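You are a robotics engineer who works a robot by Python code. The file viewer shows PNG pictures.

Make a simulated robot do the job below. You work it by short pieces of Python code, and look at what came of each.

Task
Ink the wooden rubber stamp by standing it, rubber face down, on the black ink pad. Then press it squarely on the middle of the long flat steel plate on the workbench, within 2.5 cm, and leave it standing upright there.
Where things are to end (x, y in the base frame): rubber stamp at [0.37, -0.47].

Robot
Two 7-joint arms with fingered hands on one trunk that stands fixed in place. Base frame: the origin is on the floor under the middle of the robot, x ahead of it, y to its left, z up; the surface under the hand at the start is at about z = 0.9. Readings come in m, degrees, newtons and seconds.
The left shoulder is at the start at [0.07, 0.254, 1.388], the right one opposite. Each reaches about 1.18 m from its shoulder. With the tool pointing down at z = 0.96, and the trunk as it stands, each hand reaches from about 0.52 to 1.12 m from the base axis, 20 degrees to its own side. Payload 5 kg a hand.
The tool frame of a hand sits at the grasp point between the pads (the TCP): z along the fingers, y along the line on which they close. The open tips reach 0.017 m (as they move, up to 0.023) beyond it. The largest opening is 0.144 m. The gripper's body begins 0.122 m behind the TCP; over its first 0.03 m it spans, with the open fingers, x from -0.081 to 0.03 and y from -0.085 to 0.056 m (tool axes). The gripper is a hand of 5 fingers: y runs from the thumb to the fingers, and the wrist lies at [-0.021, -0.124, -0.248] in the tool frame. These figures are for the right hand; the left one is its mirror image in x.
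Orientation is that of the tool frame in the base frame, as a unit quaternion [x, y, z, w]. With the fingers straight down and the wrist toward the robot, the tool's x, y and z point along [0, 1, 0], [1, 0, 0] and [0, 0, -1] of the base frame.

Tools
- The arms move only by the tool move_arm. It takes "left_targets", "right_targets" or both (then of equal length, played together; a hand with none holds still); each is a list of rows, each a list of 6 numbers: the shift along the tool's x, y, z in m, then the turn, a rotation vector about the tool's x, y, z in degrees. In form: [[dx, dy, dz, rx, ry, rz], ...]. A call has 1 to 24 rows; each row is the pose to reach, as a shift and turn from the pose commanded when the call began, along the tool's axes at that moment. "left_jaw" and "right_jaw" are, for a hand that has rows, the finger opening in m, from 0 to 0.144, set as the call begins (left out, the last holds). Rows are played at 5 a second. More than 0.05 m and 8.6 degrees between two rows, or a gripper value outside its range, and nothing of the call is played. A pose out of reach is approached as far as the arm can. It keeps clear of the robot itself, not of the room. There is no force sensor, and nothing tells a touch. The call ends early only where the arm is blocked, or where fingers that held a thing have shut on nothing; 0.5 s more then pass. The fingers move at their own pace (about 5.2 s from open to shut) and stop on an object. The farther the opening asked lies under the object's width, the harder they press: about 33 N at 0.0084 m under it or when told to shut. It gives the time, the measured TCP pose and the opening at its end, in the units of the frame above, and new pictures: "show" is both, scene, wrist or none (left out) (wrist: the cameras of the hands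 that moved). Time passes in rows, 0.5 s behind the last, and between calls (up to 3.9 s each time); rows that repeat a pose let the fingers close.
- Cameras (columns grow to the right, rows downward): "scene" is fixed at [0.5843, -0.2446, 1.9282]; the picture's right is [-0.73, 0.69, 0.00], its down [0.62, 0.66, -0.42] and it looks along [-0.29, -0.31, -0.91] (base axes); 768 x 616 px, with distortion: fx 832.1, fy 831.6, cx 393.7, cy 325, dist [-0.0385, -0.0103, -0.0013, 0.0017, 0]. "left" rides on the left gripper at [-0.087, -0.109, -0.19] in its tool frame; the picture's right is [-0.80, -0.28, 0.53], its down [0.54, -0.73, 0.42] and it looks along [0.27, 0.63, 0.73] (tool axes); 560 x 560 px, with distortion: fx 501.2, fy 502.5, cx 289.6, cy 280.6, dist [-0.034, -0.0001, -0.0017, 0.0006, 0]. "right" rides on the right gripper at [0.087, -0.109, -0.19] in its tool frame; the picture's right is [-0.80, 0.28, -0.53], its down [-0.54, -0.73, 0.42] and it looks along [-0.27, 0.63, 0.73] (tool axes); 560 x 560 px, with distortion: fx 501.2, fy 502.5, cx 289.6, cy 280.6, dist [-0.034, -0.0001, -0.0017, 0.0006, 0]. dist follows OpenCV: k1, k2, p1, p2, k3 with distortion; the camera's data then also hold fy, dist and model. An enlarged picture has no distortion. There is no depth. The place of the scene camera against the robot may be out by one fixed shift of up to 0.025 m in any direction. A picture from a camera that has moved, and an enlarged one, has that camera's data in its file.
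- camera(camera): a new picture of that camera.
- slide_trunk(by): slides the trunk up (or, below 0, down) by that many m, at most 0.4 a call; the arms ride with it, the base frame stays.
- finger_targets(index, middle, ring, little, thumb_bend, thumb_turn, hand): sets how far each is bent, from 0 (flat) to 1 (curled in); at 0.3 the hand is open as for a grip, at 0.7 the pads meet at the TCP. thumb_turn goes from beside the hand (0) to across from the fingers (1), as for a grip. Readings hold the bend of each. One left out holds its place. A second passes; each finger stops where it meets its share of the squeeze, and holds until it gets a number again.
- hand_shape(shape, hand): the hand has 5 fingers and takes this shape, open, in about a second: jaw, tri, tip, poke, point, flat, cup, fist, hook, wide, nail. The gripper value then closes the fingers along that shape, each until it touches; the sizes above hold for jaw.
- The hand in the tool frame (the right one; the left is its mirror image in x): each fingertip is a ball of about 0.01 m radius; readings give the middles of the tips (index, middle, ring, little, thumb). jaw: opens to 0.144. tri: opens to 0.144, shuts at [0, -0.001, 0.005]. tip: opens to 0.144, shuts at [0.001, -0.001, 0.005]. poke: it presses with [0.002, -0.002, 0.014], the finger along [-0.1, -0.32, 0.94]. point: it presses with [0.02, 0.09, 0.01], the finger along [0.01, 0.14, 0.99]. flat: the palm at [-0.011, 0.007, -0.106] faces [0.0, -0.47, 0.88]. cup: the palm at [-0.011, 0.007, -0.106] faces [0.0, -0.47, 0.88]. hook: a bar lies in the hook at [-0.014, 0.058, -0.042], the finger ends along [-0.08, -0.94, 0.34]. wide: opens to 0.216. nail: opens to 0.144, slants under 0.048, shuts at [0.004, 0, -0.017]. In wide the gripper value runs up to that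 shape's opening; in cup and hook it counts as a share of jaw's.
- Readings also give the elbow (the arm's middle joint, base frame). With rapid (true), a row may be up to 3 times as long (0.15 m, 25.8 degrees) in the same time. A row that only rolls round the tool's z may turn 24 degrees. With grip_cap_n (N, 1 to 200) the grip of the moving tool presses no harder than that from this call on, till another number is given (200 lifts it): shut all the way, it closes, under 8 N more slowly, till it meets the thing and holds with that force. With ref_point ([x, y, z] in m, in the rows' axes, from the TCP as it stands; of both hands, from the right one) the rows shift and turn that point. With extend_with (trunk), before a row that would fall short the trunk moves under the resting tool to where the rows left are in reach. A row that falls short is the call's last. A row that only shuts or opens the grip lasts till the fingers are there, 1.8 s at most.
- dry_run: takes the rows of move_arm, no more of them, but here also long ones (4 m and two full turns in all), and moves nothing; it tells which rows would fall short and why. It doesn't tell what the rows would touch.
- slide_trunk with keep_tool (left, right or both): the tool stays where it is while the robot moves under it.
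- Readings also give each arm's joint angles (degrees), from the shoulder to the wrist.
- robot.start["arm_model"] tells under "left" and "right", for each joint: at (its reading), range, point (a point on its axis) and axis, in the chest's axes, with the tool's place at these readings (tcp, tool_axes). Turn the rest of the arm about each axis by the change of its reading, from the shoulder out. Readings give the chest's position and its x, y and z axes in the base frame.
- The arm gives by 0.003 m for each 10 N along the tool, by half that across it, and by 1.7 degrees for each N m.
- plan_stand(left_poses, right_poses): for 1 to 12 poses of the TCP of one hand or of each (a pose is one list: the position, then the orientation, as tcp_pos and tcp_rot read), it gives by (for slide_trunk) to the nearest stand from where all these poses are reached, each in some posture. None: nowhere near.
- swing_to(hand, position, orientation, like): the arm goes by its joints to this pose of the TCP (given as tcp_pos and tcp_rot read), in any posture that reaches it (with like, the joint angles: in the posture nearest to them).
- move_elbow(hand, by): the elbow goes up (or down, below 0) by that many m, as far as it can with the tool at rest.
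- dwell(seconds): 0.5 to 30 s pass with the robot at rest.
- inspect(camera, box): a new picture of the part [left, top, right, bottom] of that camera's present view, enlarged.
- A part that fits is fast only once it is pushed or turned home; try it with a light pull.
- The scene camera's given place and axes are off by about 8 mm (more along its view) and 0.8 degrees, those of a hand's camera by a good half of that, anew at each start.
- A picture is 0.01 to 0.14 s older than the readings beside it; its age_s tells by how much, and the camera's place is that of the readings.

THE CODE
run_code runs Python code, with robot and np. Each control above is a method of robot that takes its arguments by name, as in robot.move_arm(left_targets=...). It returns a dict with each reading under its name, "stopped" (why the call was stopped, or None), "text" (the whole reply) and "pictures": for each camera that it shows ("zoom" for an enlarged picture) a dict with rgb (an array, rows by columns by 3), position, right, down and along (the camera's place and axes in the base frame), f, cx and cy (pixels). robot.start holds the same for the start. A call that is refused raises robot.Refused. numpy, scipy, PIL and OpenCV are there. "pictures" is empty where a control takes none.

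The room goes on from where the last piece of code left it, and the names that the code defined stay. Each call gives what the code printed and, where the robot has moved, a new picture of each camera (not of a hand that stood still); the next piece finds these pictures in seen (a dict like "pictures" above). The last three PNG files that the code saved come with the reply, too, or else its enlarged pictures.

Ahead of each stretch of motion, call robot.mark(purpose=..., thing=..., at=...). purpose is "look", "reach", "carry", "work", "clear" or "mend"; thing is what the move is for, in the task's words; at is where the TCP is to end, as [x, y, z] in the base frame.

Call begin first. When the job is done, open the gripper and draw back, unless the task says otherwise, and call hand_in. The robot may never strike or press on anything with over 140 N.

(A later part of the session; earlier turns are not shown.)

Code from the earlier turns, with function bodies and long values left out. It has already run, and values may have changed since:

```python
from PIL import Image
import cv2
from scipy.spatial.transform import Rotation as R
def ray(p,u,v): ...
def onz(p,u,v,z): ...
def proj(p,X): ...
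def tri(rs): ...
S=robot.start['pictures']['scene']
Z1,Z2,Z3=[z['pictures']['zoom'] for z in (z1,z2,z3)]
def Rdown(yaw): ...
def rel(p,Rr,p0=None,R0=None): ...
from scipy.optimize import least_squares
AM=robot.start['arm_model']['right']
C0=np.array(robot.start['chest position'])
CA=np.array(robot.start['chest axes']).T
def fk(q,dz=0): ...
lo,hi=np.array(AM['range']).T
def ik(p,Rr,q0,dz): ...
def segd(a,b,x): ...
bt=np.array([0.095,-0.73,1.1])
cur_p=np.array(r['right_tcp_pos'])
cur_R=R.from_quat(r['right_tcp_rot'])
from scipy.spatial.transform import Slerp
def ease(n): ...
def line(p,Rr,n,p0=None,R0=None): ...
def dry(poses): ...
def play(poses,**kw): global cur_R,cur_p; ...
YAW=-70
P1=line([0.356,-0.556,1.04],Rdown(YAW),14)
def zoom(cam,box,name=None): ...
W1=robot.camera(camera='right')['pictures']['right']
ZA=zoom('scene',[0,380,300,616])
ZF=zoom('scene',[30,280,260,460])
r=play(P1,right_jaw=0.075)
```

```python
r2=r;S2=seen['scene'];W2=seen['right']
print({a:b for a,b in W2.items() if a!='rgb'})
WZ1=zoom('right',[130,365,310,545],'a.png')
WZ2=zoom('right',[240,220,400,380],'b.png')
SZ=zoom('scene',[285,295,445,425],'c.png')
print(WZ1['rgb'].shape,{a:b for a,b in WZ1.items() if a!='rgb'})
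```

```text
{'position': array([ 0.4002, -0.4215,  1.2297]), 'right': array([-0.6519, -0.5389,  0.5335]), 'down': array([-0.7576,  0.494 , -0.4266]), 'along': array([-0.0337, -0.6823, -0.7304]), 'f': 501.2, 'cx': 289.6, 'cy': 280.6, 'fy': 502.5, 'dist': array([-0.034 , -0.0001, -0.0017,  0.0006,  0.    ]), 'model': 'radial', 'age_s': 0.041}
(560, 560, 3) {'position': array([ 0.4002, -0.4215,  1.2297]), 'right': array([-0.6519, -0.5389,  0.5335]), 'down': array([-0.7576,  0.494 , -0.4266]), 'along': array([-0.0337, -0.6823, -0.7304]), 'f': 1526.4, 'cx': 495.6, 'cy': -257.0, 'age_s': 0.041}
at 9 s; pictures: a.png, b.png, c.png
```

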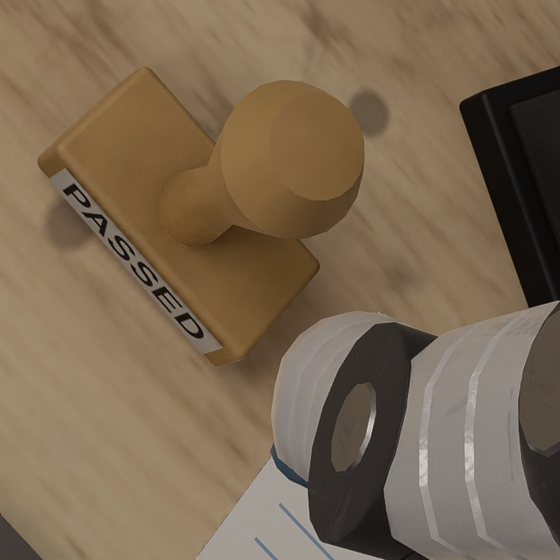

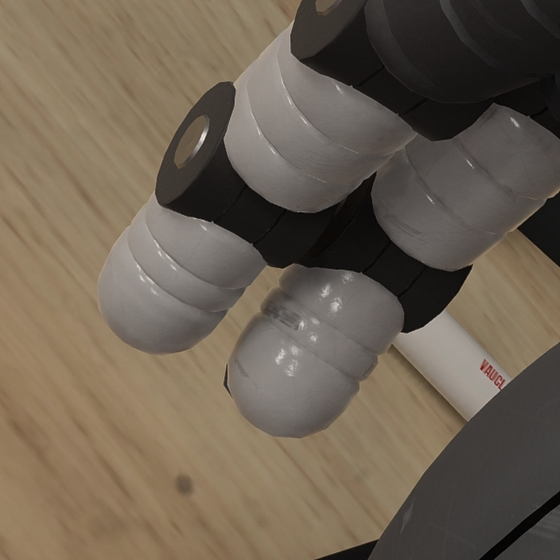

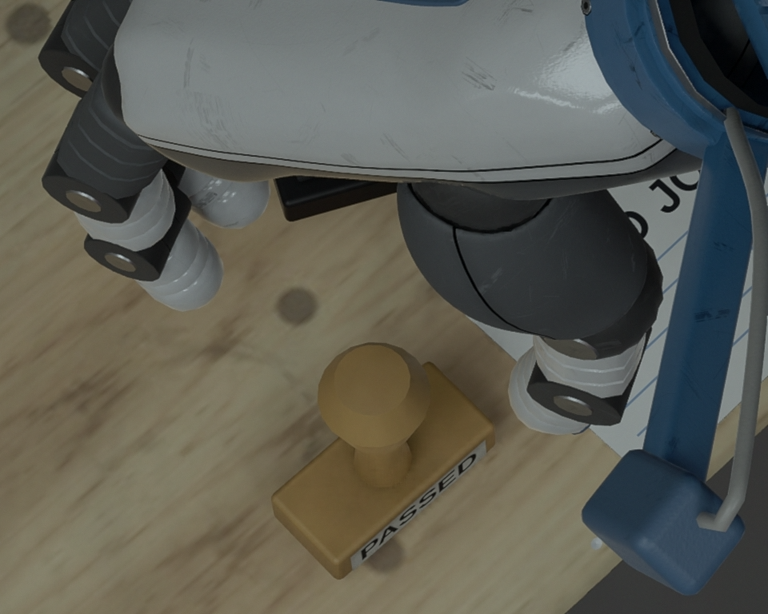

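```python
def projN(p,X):
    d=np.atleast_2d(X)-p['position'];x=d@p['right']/(d@p['along']);y=d@p['down']/(d@p['along'])
    if 'dist' in p:
        k1,k2,p1,p2,k3=p['dist'];rr=x*x+y*y;g=1+k1*rr+k2*rr*rr
        x,y=x*g+2*p1*x*y+p2*(rr+2*x*x),y*g+p1*(rr+2*y*y)+2*p2*x*y
    return np.c_[x*p['f']+p['cx'],y*p.get('fy',p['f'])+p['cy']]
res=0.0007
def rect(p,c,h,z=0.9):
    g=np.arange(-h,h+1)*res;X,Y=np.meshgrid(c[0]+g,c[1]+g)
    uv=projN(p,np.c_[X.ravel(),Y.ravel(),np.full(X.size,z)]).astype(np.float32)
    H,Wd=p['rgb'].shape[:2]
    if uv.min()<0 or uv[:,0].max()>Wd-1 or uv[:,1].max()>H-1: return None
    im=cv2.remap(p['rgb'],uv[:,0].reshape(X.shape),uv[:,1].reshape(X.shape),cv2.INTER_LINEAR).astype(np.float32)
    gr=im.mean(2);return cv2.GaussianBlur(gr,(0,0),1.2)-cv2.GaussianBlur(gr,(0,0),8),im
ZC=zoom('scene',[60,270,400,560])
def match(ps,pw):
    out=[]
    for x in np.arange(0.25,0.9,0.03):
        for y in np.arange(-0.95,-0.42,0.03):
            a=rect(pw,(x,y),28);b=rect(ps,(x,y+0.015),55)
            if a is None or b is None: continue
            im=a[1]
            if ((im[...,0]-im[...,2])<8).mean()>0.01 or im.mean(2).min()<55: continue
            m=cv2.matchTemplate(b[0],a[0],cv2.TM_CCOEFF_NORMED);_,mx,_,(i,j)=cv2.minMaxLoc(m)
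            if mx<0.8 or min(i,j)<1 or max(i,j)>m.shape[0]-2: continue
            di=0.5*(m[j,i-1]-m[j,i+1])/(m[j,i-1]-2*mx+m[j,i+1]);dj=0.5*(m[j-1,i]-m[j+1,i])/(m[j-1,i]-2*mx+m[j+1,i])
            sx,sy=(i+di-27)*res,(j+dj-27)*res+0.015
            out.append((ps,projN(ps,[x+sx,y+sy,0.9])[0],pw,projN(pw,[x,y,0.9])[0],(x,y,sx,sy,mx)))
    return out
M1=match(ZA,W1)+match(ZC,W1);M2=match(ZC,W2)
print(len(M1),len(M2));print(np.array([m[4] for m in M1])[::2]);print(np.array([m[4] for m in M2])[::2])
```

```text
65 61
[[ 0.49   -0.62   -0.0029  0.0141  0.9536]
 [ 0.52   -0.62   -0.003   0.0139  0.936 ]
 [ 0.55   -0.68   -0.0032  0.014   0.9165]
 [ 0.55   -0.62   -0.0029  0.0137  0.9817]
 [ 0.55   -0.56   -0.0029  0.0134  0.9505]
 [ 0.58   -0.68   -0.0032  0.0138  0.9468]
 [ 0.58   -0.62   -0.0029  0.0135  0.9686]
 [ 0.58   -0.56   -0.0025  0.0132  0.9582]
 [ 0.61   -0.68   -0.0032  0.0137  0.968 ]
 [ 0.61   -0.62   -0.0027  0.0133  0.9515]
 [ 0.61   -0.56   -0.0027  0.013   0.9328]
 [ 0.64   -0.68   -0.0033  0.0135  0.9355]
 [ 0.64   -0.62   -0.003   0.0131  0.9432]
 [ 0.67   -0.71   -0.0037  0.0136  0.8426]
 [ 0.7    -0.77   -0.0039  0.0138  0.9186]
 [ 0.7    -0.62   -0.0031  0.0128  0.9673]
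 [ 0.73   -0.74   -0.0035  0.0134  0.9165]
 [ 0.49   -0.62   -0.0033  0.0139  0.9425]
 [ 0.52   -0.65   -0.0034  0.014   0.9574]
 [ 0.52   -0.59   -0.003   0.0135  0.9688]
 [ 0.55   -0.68   -0.0032  0.0139  0.917 ]
 [ 0.55   -0.62   -0.003   0.0136  0.9805]
 [ 0.55   -0.56   -0.003   0.0133  0.938 ]
 [ 0.58   -0.71   -0.0033  0.0139  0.9328]
 [ 0.58   -0.65   -0.003   0.0136  0.983 ]
 [ 0.58   -0.59   -0.0031  0.0133  0.9304]
 [ 0.61   -0.74   -0.0036  0.014   0.9491]
 [ 0.61   -0.68   -0.0033  0.0136  0.9696]
 [ 0.61   -0.62   -0.0031  0.0132  0.9545]
 [ 0.64   -0.77   -0.0037  0.0139  0.9168]
 [ 0.64   -0.71   -0.0036  0.0136  0.9188]
 [ 0.64   -0.65   -0.003   0.0132  0.9529]
 [ 0.67   -0.71   -0.0037  0.0135  0.8375]]
[[ 0.4    -0.68   -0.003   0.0166  0.8496]
 [ 0.4    -0.62   -0.0031  0.0161  0.9693]
 [ 0.4    -0.56   -0.0041  0.0162  0.8326]
 [ 0.43   -0.8    -0.0034  0.0181  0.8953]
 [ 0.43   -0.74   -0.0034  0.0171  0.9642]
 [ 0.43   -0.68   -0.0032  0.0166  0.9524]
 [ 0.43   -0.62   -0.0029  0.0161  0.9542]
 [ 0.43   -0.56   -0.003   0.0158  0.9784]
 [ 0.46   -0.8    -0.0034  0.0181  0.9488]
 [ 0.46   -0.74   -0.0034  0.0172  0.9616]
 [ 0.46   -0.68   -0.0032  0.0166  0.9304]
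 [ 0.46   -0.62   -0.0029  0.0161  0.9543]
 [ 0.46   -0.56   -0.0029  0.0157  0.9638]
 [ 0.49   -0.77   -0.0035  0.0176  0.9719]
 [ 0.49   -0.71   -0.0033  0.017   0.9515]
 [ 0.49   -0.65   -0.0031  0.0163  0.9716]
 [ 0.49   -0.59   -0.0028  0.0159  0.9581]
 [ 0.52   -0.8    -0.0039  0.0183  0.9059]
 [ 0.52   -0.74   -0.0033  0.0174  0.9354]
 [ 0.52   -0.68   -0.0032  0.0166  0.9421]
 [ 0.52   -0.62   -0.0029  0.0161  0.9552]
 [ 0.55   -0.77   -0.004   0.0178  0.8813]
 [ 0.55   -0.71   -0.0034  0.017   0.9496]
 [ 0.55   -0.65   -0.0033  0.0164  0.9646]
 [ 0.58   -0.74   -0.0038  0.0175  0.9508]
 [ 0.58   -0.68   -0.0036  0.0166  0.9416]
 [ 0.61   -0.74   -0.0042  0.0177  0.9615]
 [ 0.61   -0.68   -0.0038  0.0166  0.9142]
 [ 0.64   -0.77   -0.0045  0.0179  0.947 ]
 [ 0.64   -0.71   -0.0041  0.0172  0.9233]
 [ 0.67   -0.71   -0.0046  0.0173  0.8174]]
at 9 s; pictures: 025_zoom.png
```

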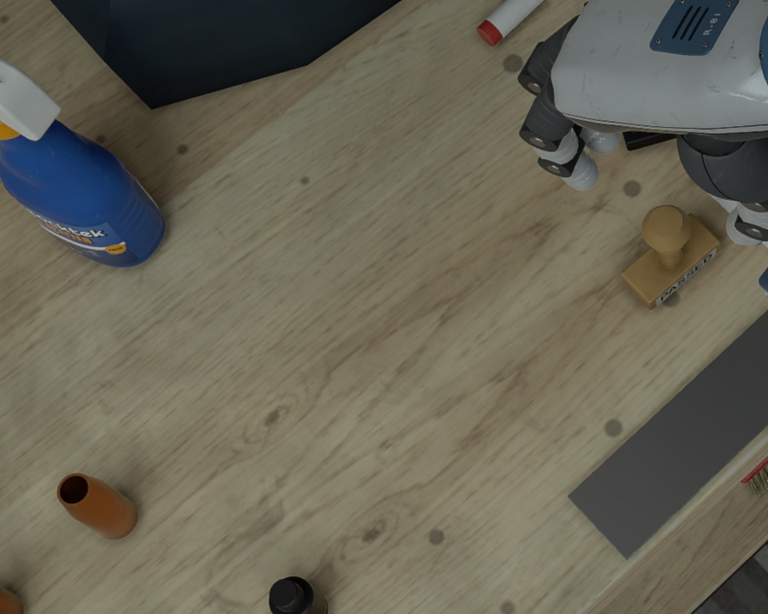

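```python
def isS(p): return abs(p['position'][2]-1.9282)<1e-3
def cor(p,x):
    c=x[0:6] if isS(p) else x[6:12]
    A=np.c_[p['right'],p['down'],p['along']];B=A@R.from_rotvec(c[3:]).as_matrix()
    q=dict(p);q['position']=p['position']+A@c[:3];q['right'],q['down'],q['along']=B.T;return q
def tips(r): return R.from_quat(r['right_tcp_rot']).apply(r['right_fingertips'])+r['right_tcp_pos']
T2=tips(r2);T1=R.from_quat([0.707,0.707,0,-0.002]).apply([[0.0119,0.0807,0.0057],[0.0003,-0.0832,0.0032]])+[0.5405,-0.6473,1.1424]
FO=[(WZ2,(163,291),T2[0]),(WZ2,(292,374),T2[1]),(SZ,(186,275),T2[0]),(SZ,(233,194),T2[1]),(SZ,(548,394),T2[4]),(ZF,(260,520),T1[0]),(ZF,(664,155),T1[1])]
for p,uv,X in FO: print(uv,projN(p,X))
MM=M1+M2
def resid(x):
    out=[x[:3]/0.015,x[3:6]/0.01,x[6:9]/0.003,x[9:12]/0.006,[(x[12]-0.9)/0.01]]
    cache={}
    def C(p):
        if id(p) not in cache: cache[id(p)]=cor(p,x)
        return cache[id(p)]
    for ps,us,pw,uw,_ in MM:
        out.append((onz(C(ps),*us,x[12])-onz(C(pw),*uw,x[12]))[:2]/0.0015)
    for p,uv,X in FO:
        o,d=ray(C(p),*uv);out.append(np.cross(X-o,d)/0.0012)
    return np.concatenate(out)
s=least_squares(resid,np.r_[np.zeros(12),0.9],x_scale=0.01,loss='soft_l1');X=s.x
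print(X,np.sqrt(np.diag(np.linalg.inv(s.jac.T@s.jac))),np.std(s.fun[13:-21])*1.5,s.fun[-21:]*1.2)
c=lambda p:cor(p,X)
print('knob top',tri([ray(c(Z1),332,208),ray(c(WZ1),317,151)]))
for a,b in [((187,378),(147,65)),((415,180),(321,264)),((511,276),(243,359)),((283,477),(57,156))]:
    print('corner',tri([ray(c(Z1),*a),ray(c(WZ1),*b)]))
print('pad corner',tri([ray(c(Z2),296,521),ray(c(WZ1),481,94)]),onz(c(Z2),299,542,X[12]),onz(c(WZ1),458,103,X[12]))
print('pad inner',tri([ray(c(Z2),310,491),ray(c(WZ1),514,103)]))
pl=np.array([onz(c(Z3),*q,X[12]+0.003) for q in [(123,491),(513,128),(591,200),(202,574)]]);print(pl,pl.mean(0))
```

```text
(163, 291) [[165.0212 284.4161]]
(292, 374) [[298.2276 370.5129]]
(186, 275) [[142.5805 238.2001]]
(233, 194) [[189.765  154.8564]]
(548, 394) [[514.6996 353.0684]]
(260, 520) [[232.1066 488.7532]]
(664, 155) [[632.6598 124.3166]]
[-0.0008 -0.0059  0.0039  0.0037 -0.0103 -0.0008  0.0009 -0.001  -0.0017
 -0.0029  0.0008 -0.0033  0.9025] [0.0052 0.0041 0.0035 0.0039 0.0051 0.0031 0.0012 0.0011 0.0013 0.0036
 0.0033 0.0031 0.0032] 0.21079219777483374 [-0.0799  0.874  -0.7533  0.0121  0.3957 -0.3647 -0.0694  0.5535 -0.1971
  0.3972  0.0305 -0.1097 -1.3203 -1.7785  0.8693  0.3094 -0.3617  0.1923
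  1.1185  0.029  -0.1889]
knob top (array([ 0.3534, -0.5613,  0.9705]), [np.float64(0.00010284399527063818), np.float64(0.00010284399527053967)])
corner (array([ 0.3846, -0.5708,  0.9209]), [np.float64(0.0001975405794985013), np.float64(0.0001975405794984863)])
corner (array([ 0.3271, -0.5702,  0.9226]), [np.float64(0.0002692707235391544), np.float64(0.0002692707235392189)])
corner (array([ 0.3281, -0.5418,  0.9277]), [np.float64(1.1125950602662509e-05), np.float64(1.1125950602687142e-05)])
corner (array([ 0.3829, -0.5464,  0.9126]), [np.float64(0.0003153018014959819), np.float64(0.0003153018014959834)])
pad corner (array([ 0.322 , -0.636 ,  0.9138]), [np.float64(0.0002273255370859372), np.float64(0.00022732553708579019)]) [ 0.3221 -0.6356  0.9025] [ 0.3226 -0.6364  0.9025]
pad inner (array([ 0.316 , -0.637 ,  0.9205]), [np.float64(0.00011310996645593971), np.float64(0.00011310996645585006)])
[[ 0.4964 -0.4929  0.9055]
 [ 0.2485 -0.4967  0.9055]
 [ 0.2475 -0.4461  0.9055]
 [ 0.495  -0.4417  0.9055]] [ 0.3719 -0.4694  0.9055]
at 9 s; pictures: none, as the robot has not moved
```

```python
WZ3=zoom('right',[135,378,255,498])
SZ3=zoom('scene',[330,358,400,422])
def enh(p,name,k=2,g=0.8):
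    im=cv2.resize(p['rgb'],None,fx=k,fy=k,interpolation=cv2.INTER_CUBIC).astype(float)
    im=(np.clip(im/np.percentile(im,99),0,1)**g*255).astype(np.uint8)
    if name: Image.fromarray(im).save(name)
    return im
enh(WZ3,'a.png',2,1.2);enh(SZ3,'b.png',2,1.2);enh(Z2,'c.png',2,0.5)
```

```text
at 9 s; pictures: a.png, b.png, c.png
```

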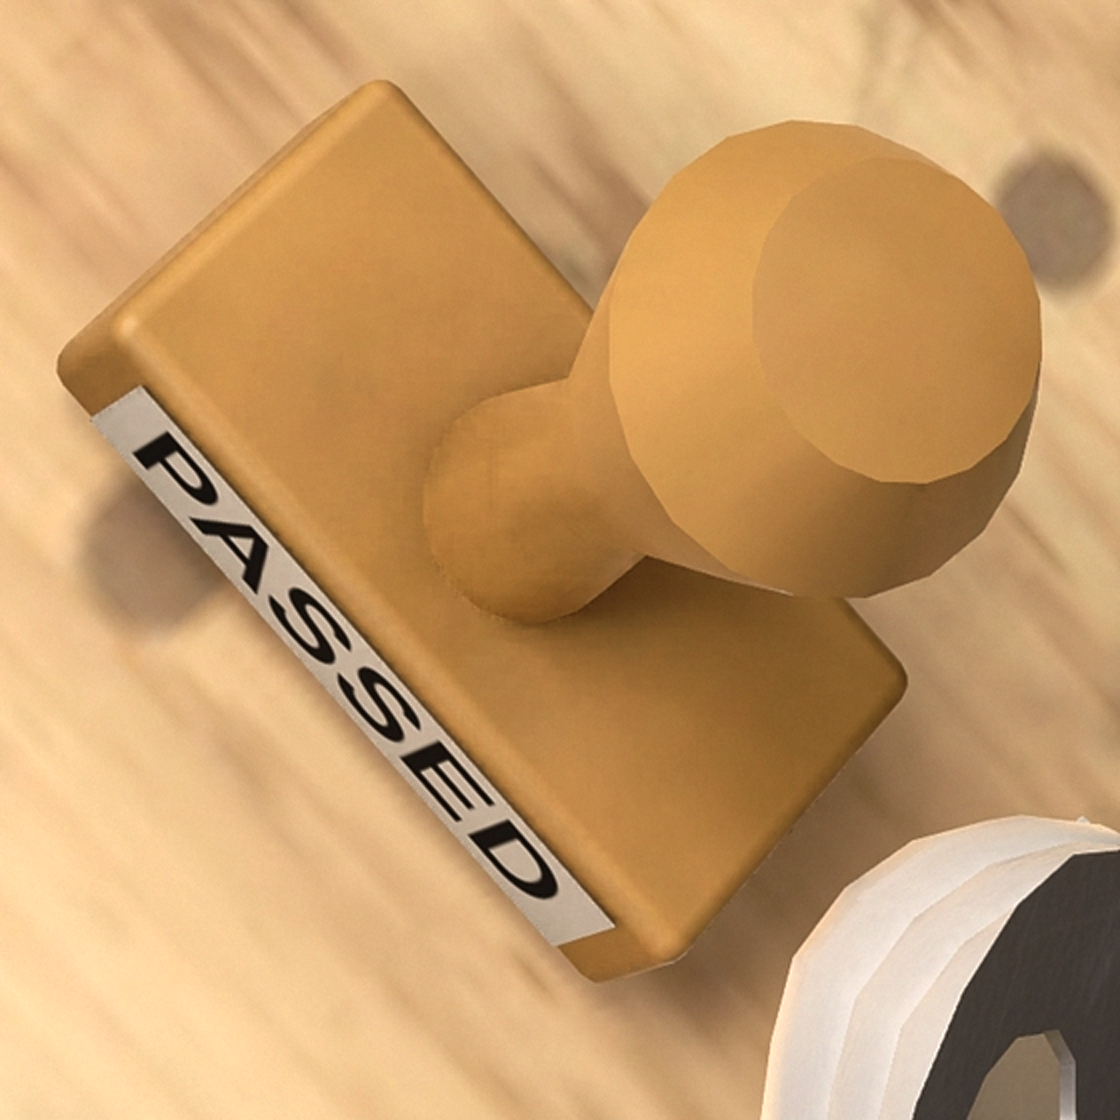

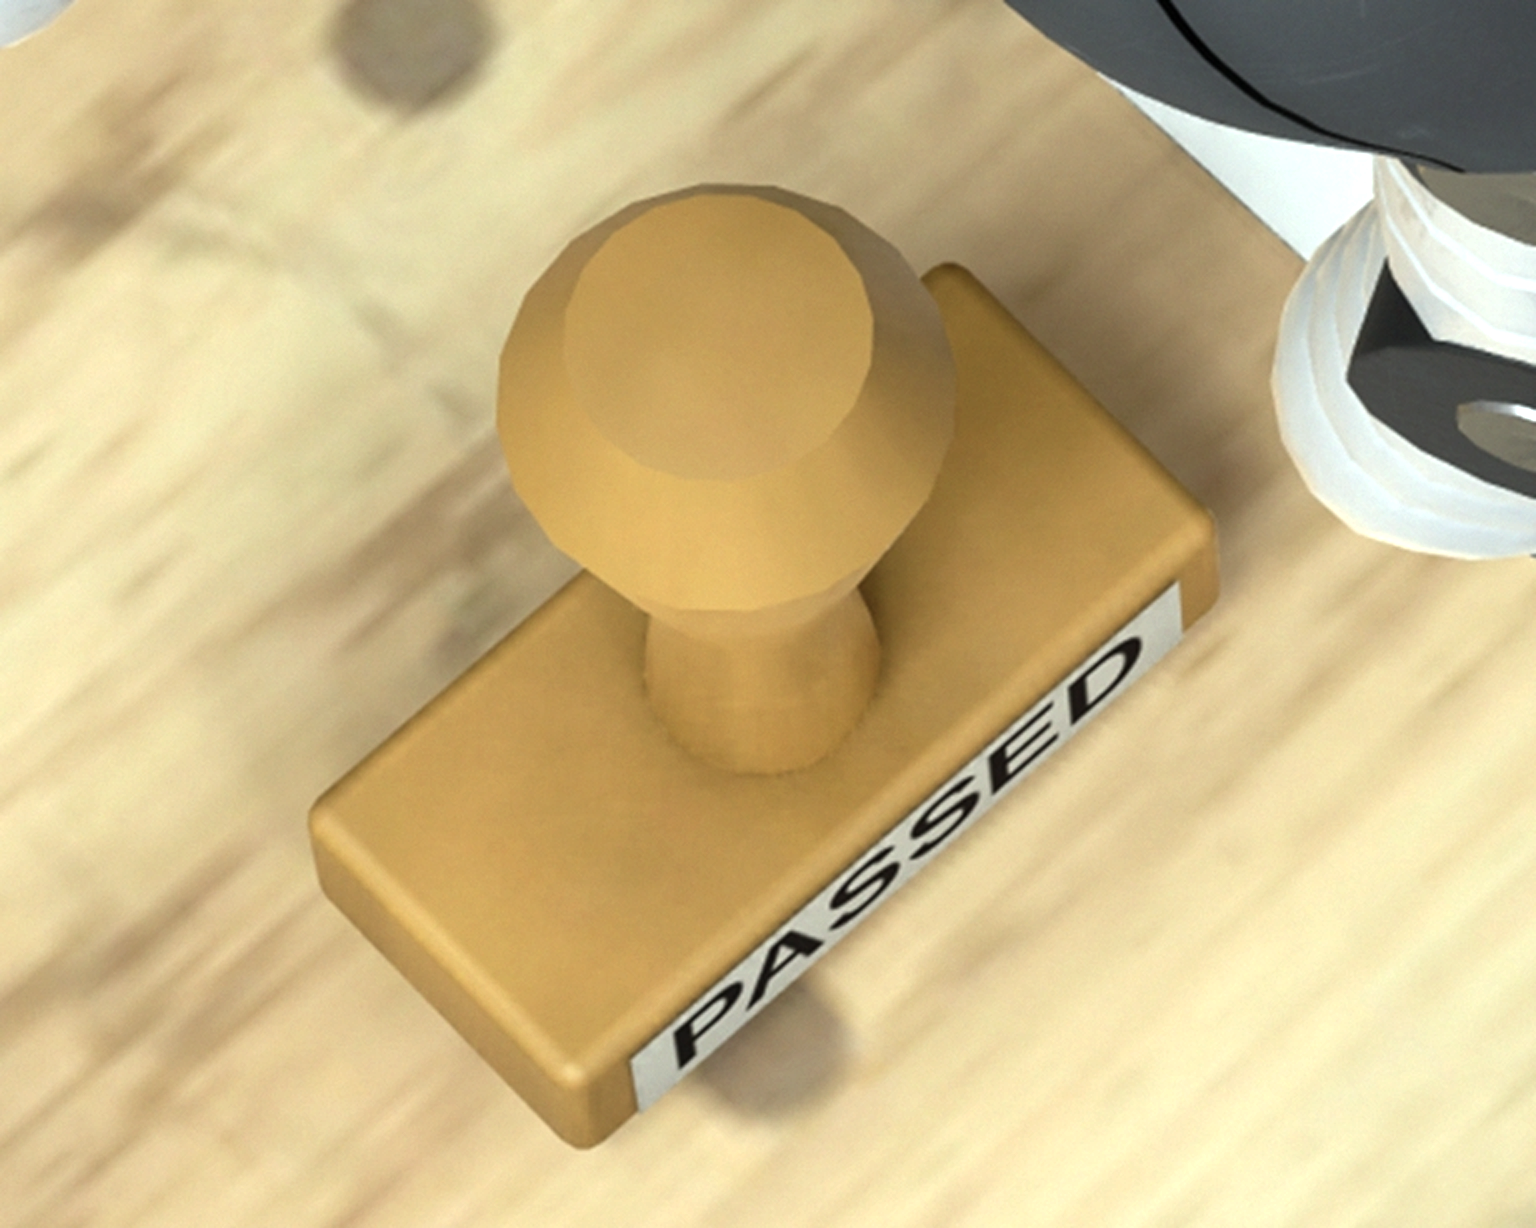

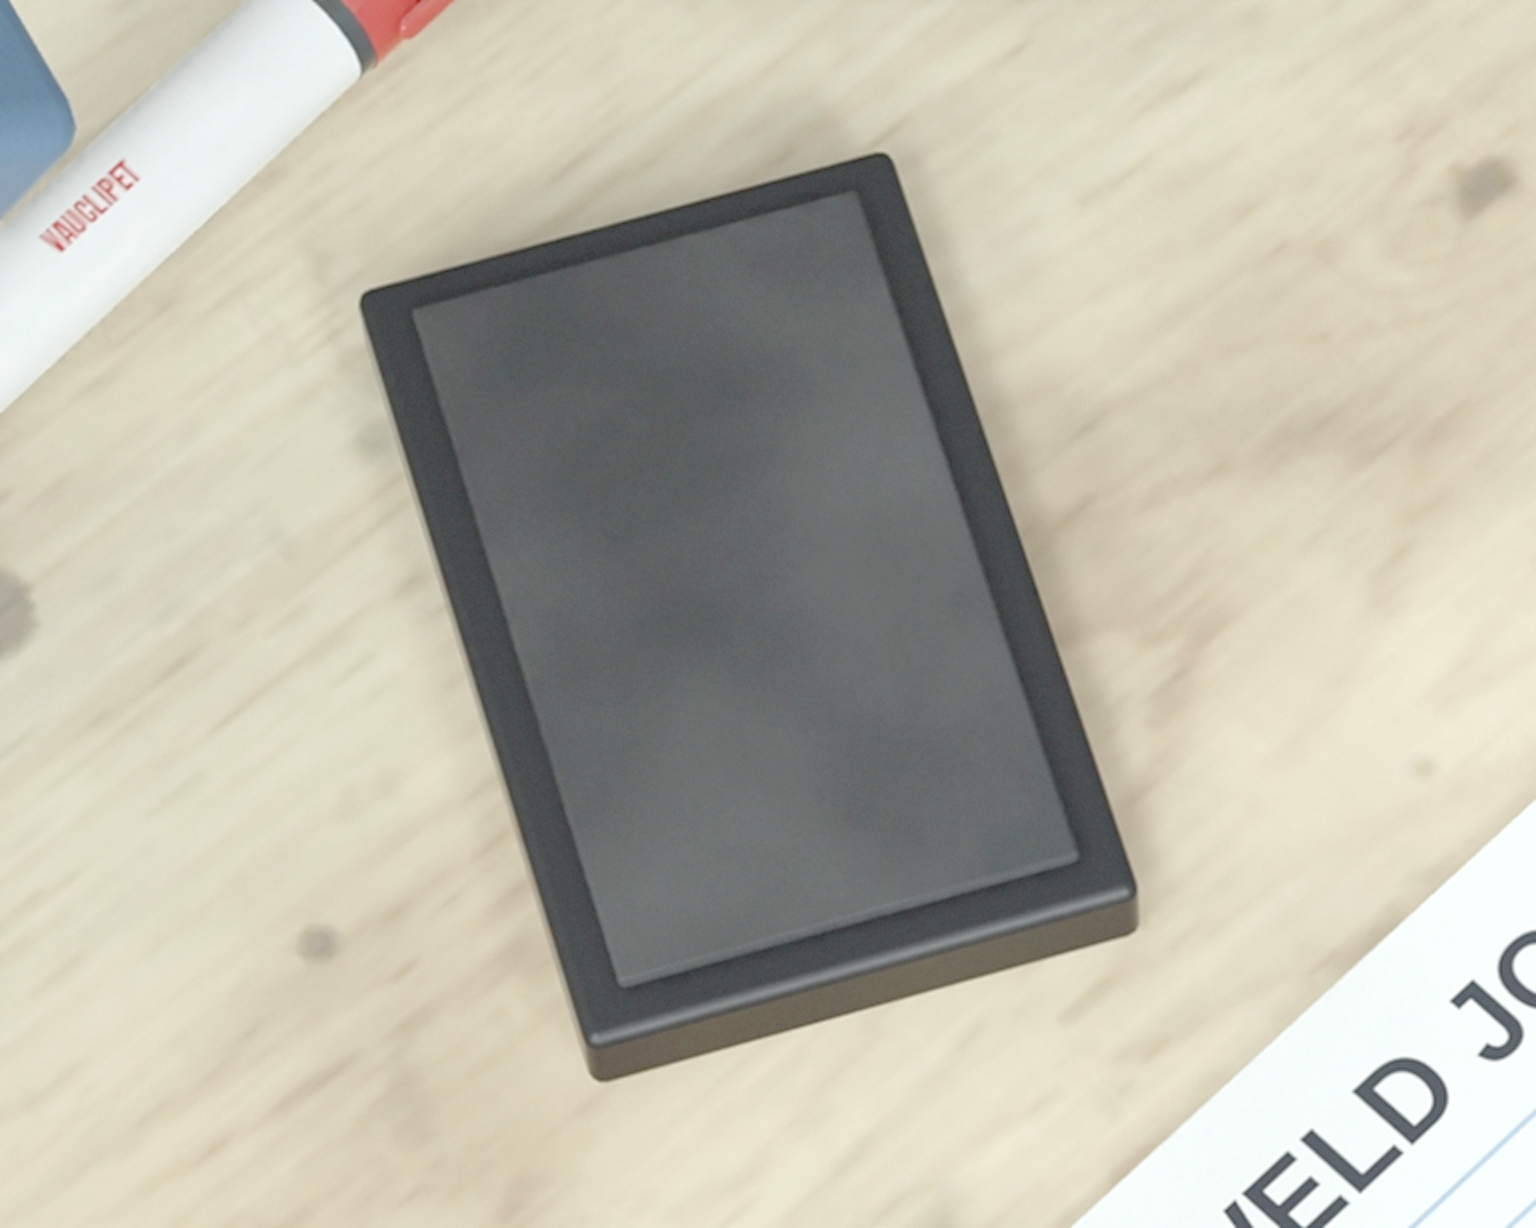

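```python
CW=[[(753,305),(765,236),(804,182),(863,155),(930,160),(992,203),(1030,262),(1042,335),(1030,405),(992,457),(932,482),(868,478),(808,440),(768,378)],
[(610,325),(622,252),(662,182),(724,138),(795,120),(856,126),(612,385),(635,455),(675,522),(735,570),(795,596),(865,597),(930,575),(985,535),(1022,470)],
[(423,505),(440,440),(440,565),(485,610),(545,624)]]
CS=[[(563,345),(580,272),(630,220),(705,194),(775,200),(830,235),(873,315),(862,395),(815,448),(735,480),(660,470),(595,425)],
[(497,400),(525,290),(575,235),(640,198),(720,183),(780,186),(860,225),(925,290),(956,400),(930,500),(860,570),(750,610),(660,605),(550,540)],
[(645,670),(670,738),(765,774),(850,737),(880,660)]]
cw,cs=c(WZ3),c(SZ3)
def f(v):
    o=[]
    for p,CC in ((cw,CW),(cs,CS)):
        for k in range(3):
            for u in CC[k]:
                o.append(np.linalg.norm(onz(p,u[0]/2-.25,u[1]/2-.25,v[2+k])[:2]-v[:2])-v[5+k])
    return np.array(o)*1000
s2=least_squares(f,[0.354,-0.559,0.974,0.965,0.92,0.01,0.015,0.008],x_scale=0.01);print(s2.x,np.std(s2.fun))
for a,b in [((141,386),(630,1061)),((91,419),(638,1111)),((614,926),(1180,581)),((557,946),(1183,632))]:
    print('label',tri([ray(cw,a[0]/2,a[1]/2),ray(cs,b[0]/2,b[1]/2)]))
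print('spot',tri([ray(cw,1057/2,220/2),ray(cs,410/2,38/2)]))
for z in (0.912,0.915,0.918):
    print(z,onz(c(Z2),594/2,1040/2,z),onz(c(Z2),1133/2,890/2,z))
    pi=np.array([onz(c(Z2),u/2,v/2,z) for u,v in [(412,311),(857,190),(1078,855),(619,981)]]);po=np.array([onz(c(Z2),u/2,v/2,z) for u,v in [(359,294),(887,149),(1138,892),(590,1045)]])
    print('  centres',pi.mean(0),po.mean(0),np.degrees(np.arctan2(*(pi[3]-pi[0])[1::-1])))
print(onz(c(Z2),598/2,1082/2,X[12]),onz(c(Z2),1137/2,932/2,X[12]))
```

```text
[ 0.355  -0.5592  0.9763  0.9662  0.9177  0.01    0.015   0.008 ] 0.16612457930446844
label (array([ 0.3802, -0.544 ,  0.9182]), [np.float64(0.00013890823713341854), np.float64(0.00013890823713303487)])
label (array([ 0.3802, -0.5439,  0.9079]), [np.float64(7.042150046872385e-05), np.float64(7.042150046864183e-05)])
label (array([ 0.3314, -0.5426,  0.9217]), [np.float64(0.00013362495972934465), np.float64(0.00013362495972939187)])
label (array([ 0.3312, -0.5427,  0.9116]), [np.float64(0.00014085144239127056), np.float64(0.0001408514423913876)])
spot (array([ 0.3384, -0.6139,  0.9047]), [np.float64(0.00015898819925262895), np.float64(0.00015898819925255677)])
0.912 [ 0.321  -0.6367  0.912 ] [ 0.2603 -0.6068  0.912 ]
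  centres [ 0.2665 -0.6709  0.912 ] [ 0.2672 -0.6698  0.912 ] 63.82393214530814
0.915 [ 0.3218 -0.6356  0.915 ] [ 0.2613 -0.6058  0.915 ]
  centres [ 0.2674 -0.6697  0.915 ] [ 0.2681 -0.6686  0.915 ] 63.82393214530814
0.918 [ 0.3225 -0.6345  0.918 ] [ 0.2622 -0.6047  0.918 ]
  centres [ 0.2683 -0.6684  0.918 ] [ 0.269  -0.6674  0.918 ] 63.82393214530812
[ 0.3219 -0.6358  0.9025] [ 0.2609 -0.6057  0.9025]
at 9 s; pictures: none, as the robot has not moved
```

```python
def sync(r):
    global cur_p
    cur_p=np.array(r['right_tcp_pos'])
sync(r2)
K=np.array([0.355,-0.559,0.9655]);G=K-Rdown(YAW).apply([0,0.0015,0])
robot.mark(purpose='reach',thing='wooden rubber stamp',at=G.tolist())
r3=play(line(G,Rdown(YAW),7),right_jaw=0.05)
WZ4=zoom('right',[150,290,390,530],'a.png');SZ4=zoom('scene',[305,330,425,430],'b.png')
print(tips(r3))
```

```text
stopped None cmd [ 0.3545 -0.5576  0.9655] [0.9848 0.1736 0.     0.    ]
time: 11.0
right_tcp_pos: [0.3543, -0.5595, 0.9646]
right_tcp_rot: [0.985, 0.175, 0.001, 0.0]
right_grip_width: 0.0493
right_shape: tri
right_bend: [0.56, 0.56, 0.95, 0.96, 0.57, 1.0]
right_fingertips: [[0.0117, 0.034, 0.0048], [-0.0132, 0.0337, 0.0056], [-0.0356, -0.0095, -0.0788], [-0.0516, -0.0122, -0.0878], [0.0007, -0.0366, 0.0039]]
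right_joint angles: [-31.2, 11.7, 19.0, 119.8, -13.4, -74.0, 63.9]
right_elbow: [-0.1362, -0.3556, 1.2287]
right joints allow a turn about the tool's z of: [90.0, -100.0]
trunk travel left (down, up): [-0.735, 0.205]
chest position: [0.0069, -0.003, 1.6372]
chest axes: [[1.0, 0.0, -0.0038], [0.0, 1.0, 0.0019], [0.0038, -0.0019, 1.0]]
[[ 0.377  -0.5874  0.9598]
 [ 0.3535 -0.5957  0.959 ]
 [ 0.3175 -0.5629  1.0433]
 [ 0.3015 -0.5659  1.0523]
 [ 0.3424 -0.5249  0.9607]]
at 11 s; pictures: scene, right, a.png, b.png
```

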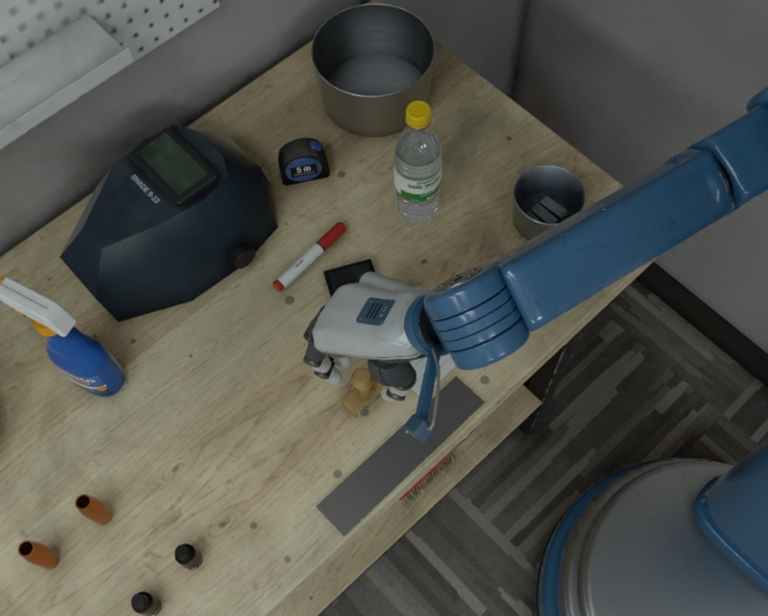

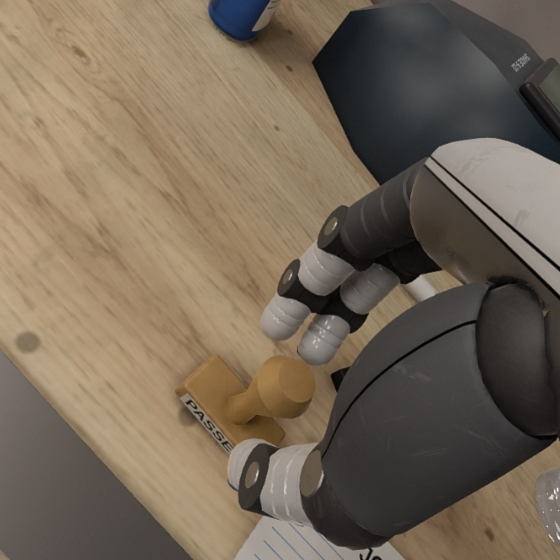

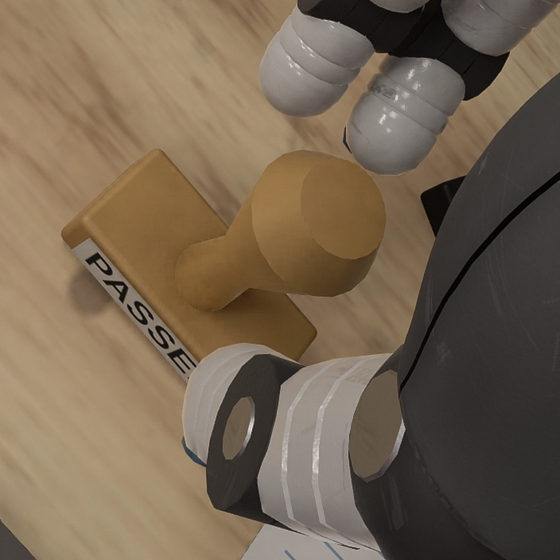

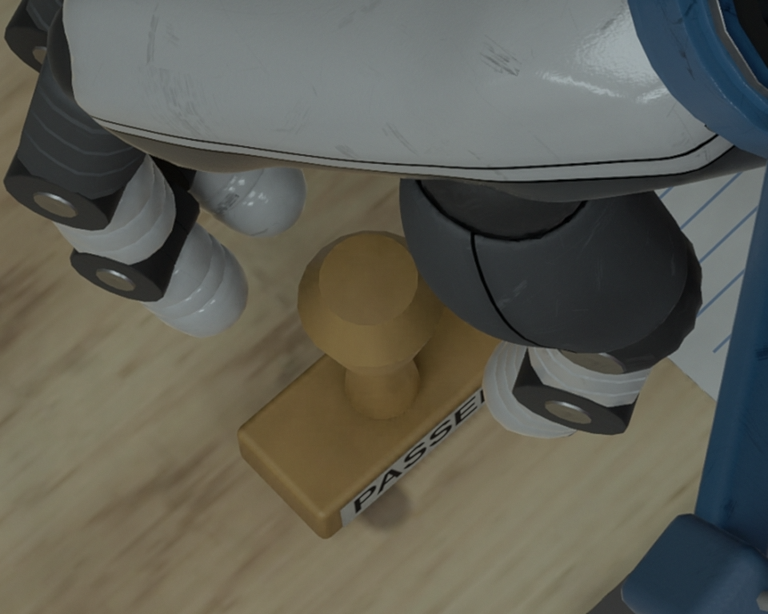

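```python
W3=seen['right']
print(projN(c(WZ4),[0.355,-0.5592,0.9763]),projN(c(WZ4),tips(r3)[[0,1,4]]),projN(c(SZ4),tips(r3)[[0,1,4]]))
kt,e=tri([ray(cw,897/2,319/2),ray(cs,718/2,337/2),ray(c(WZ4),343.5,212)]);print(kt,e)
R3=R.from_quat(r3['right_tcp_rot'])
print(R3.inv().apply(kt-r3['right_tcp_pos']),R3.inv().apply(np.array([0.355,-0.5592,0.9763])-r3['right_tcp_pos']))
```

```text
[[343.3061 207.1599]] [[305.4814  72.2099]
 [391.0244 131.7802]
 [242.8698 399.5126]] [[199.4133 285.4298]
 [258.6462 186.7719]
 [532.7534 383.9873]]
[ 0.3544 -0.5599  0.9745] [np.float64(0.0003816646010336), np.float64(0.00011977899487316282), np.float64(0.0004889073112078401)]
[-0.      0.0004 -0.0099] [ 0.0008 -0.     -0.0117]
at 11 s; pictures: none, as the robot has not moved
```

```python
sync(r3)
G=cur_p+cur_R.apply([0,-0.001,0])
robot.mark(purpose='reach',thing='wooden rubber stamp',at=G.tolist())
r4=play([(G,cur_R)],right_jaw=0.0,grip_cap_n=22)
WZ5=zoom('right',[150,290,390,530],'a.png');SZ5=zoom('scene',[305,330,425,430],'b.png')
```

```text
stopped None cmd [ 0.354  -0.5586  0.9646] [0.9848 0.1736 0.     0.    ]
time: 13.2
right_tcp_pos: [0.354, -0.5593, 0.9643]
right_tcp_rot: [0.985, 0.175, 0.001, 0.0]
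right_grip_width: 0.0148
right_shape: tri
right_bend: [0.65, 0.7, 0.99, 1.0, 0.66, 1.0]
right_fingertips: [[0.0126, 0.0192, 0.0061], [-0.0136, 0.0109, 0.0033], [-0.0348, -0.0088, -0.0864], [-0.051, -0.0091, -0.0946], [0.0, -0.0152, 0.0025]]
right_joint angles: [-31.2, 11.6, 18.9, 119.8, -13.5, -73.9, 64.0]
right_elbow: [-0.1395, -0.3586, 1.2318]
right joints allow a turn about the tool's z of: [90.0, -100.0]
trunk travel left (down, up): [-0.735, 0.205]
chest position: [0.007, -0.0031, 1.6371]
chest axes: [[1.0, 0.0, -0.0038], [0.0, 1.0, 0.002], [0.0038, -0.002, 1.0]]
at 13 s; pictures: scene, right, a.png, b.png
```

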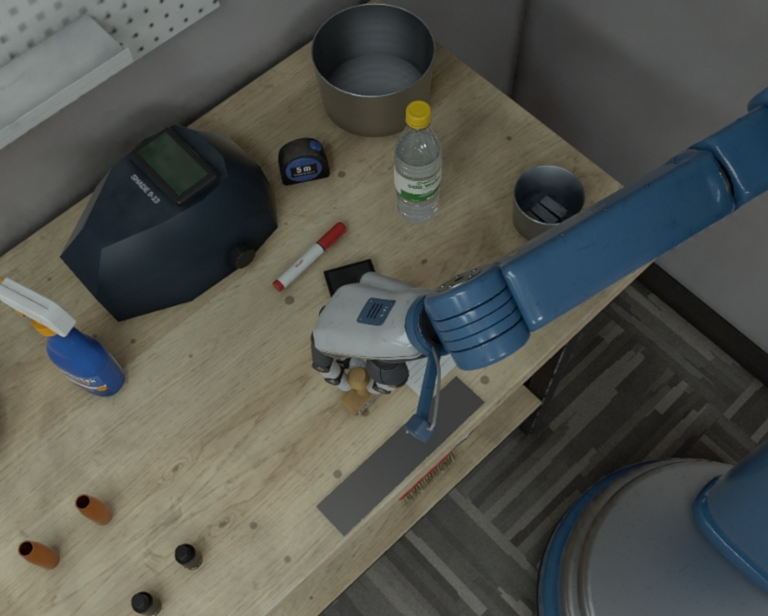

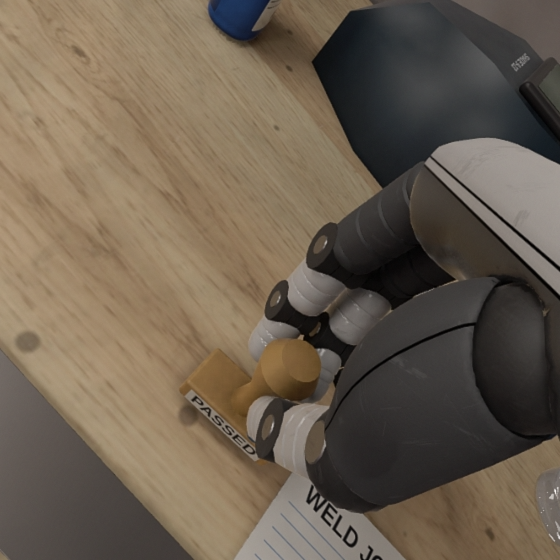

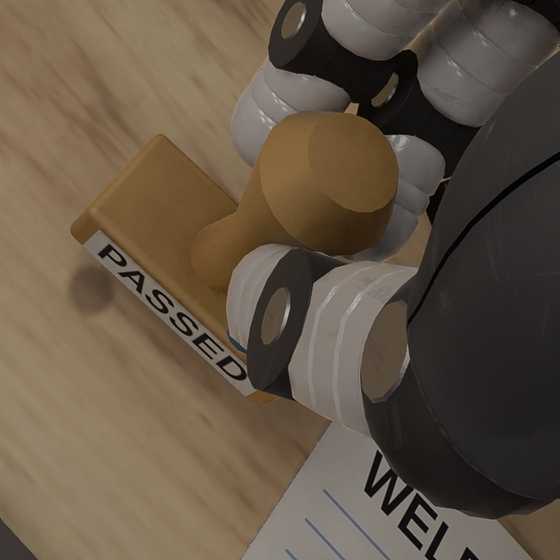

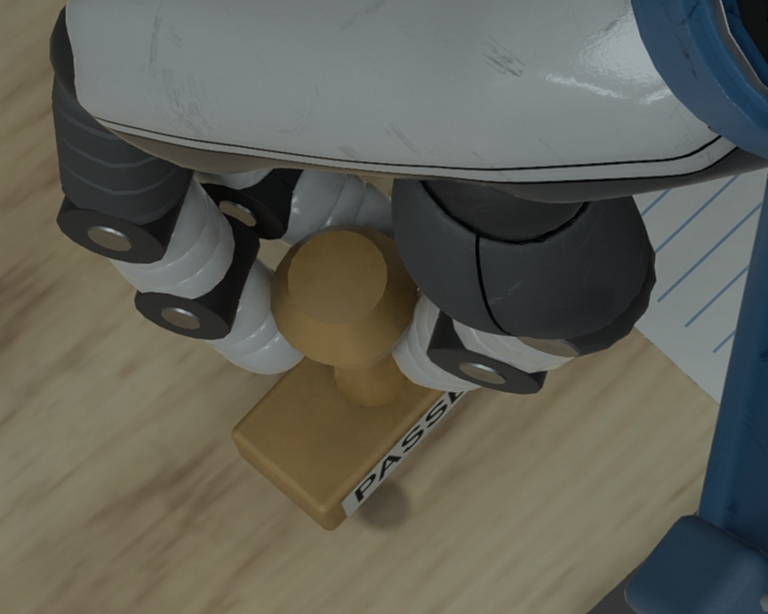

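```python
WZ6=zoom('right',[175,320,330,475]);SZ6=zoom('scene',[330,358,400,422])
enh(WZ6,'a.png',2,1.0);enh(SZ6,'b.png',2,1.0)
```

```text
at 13 s; pictures: a.png, b.png
```

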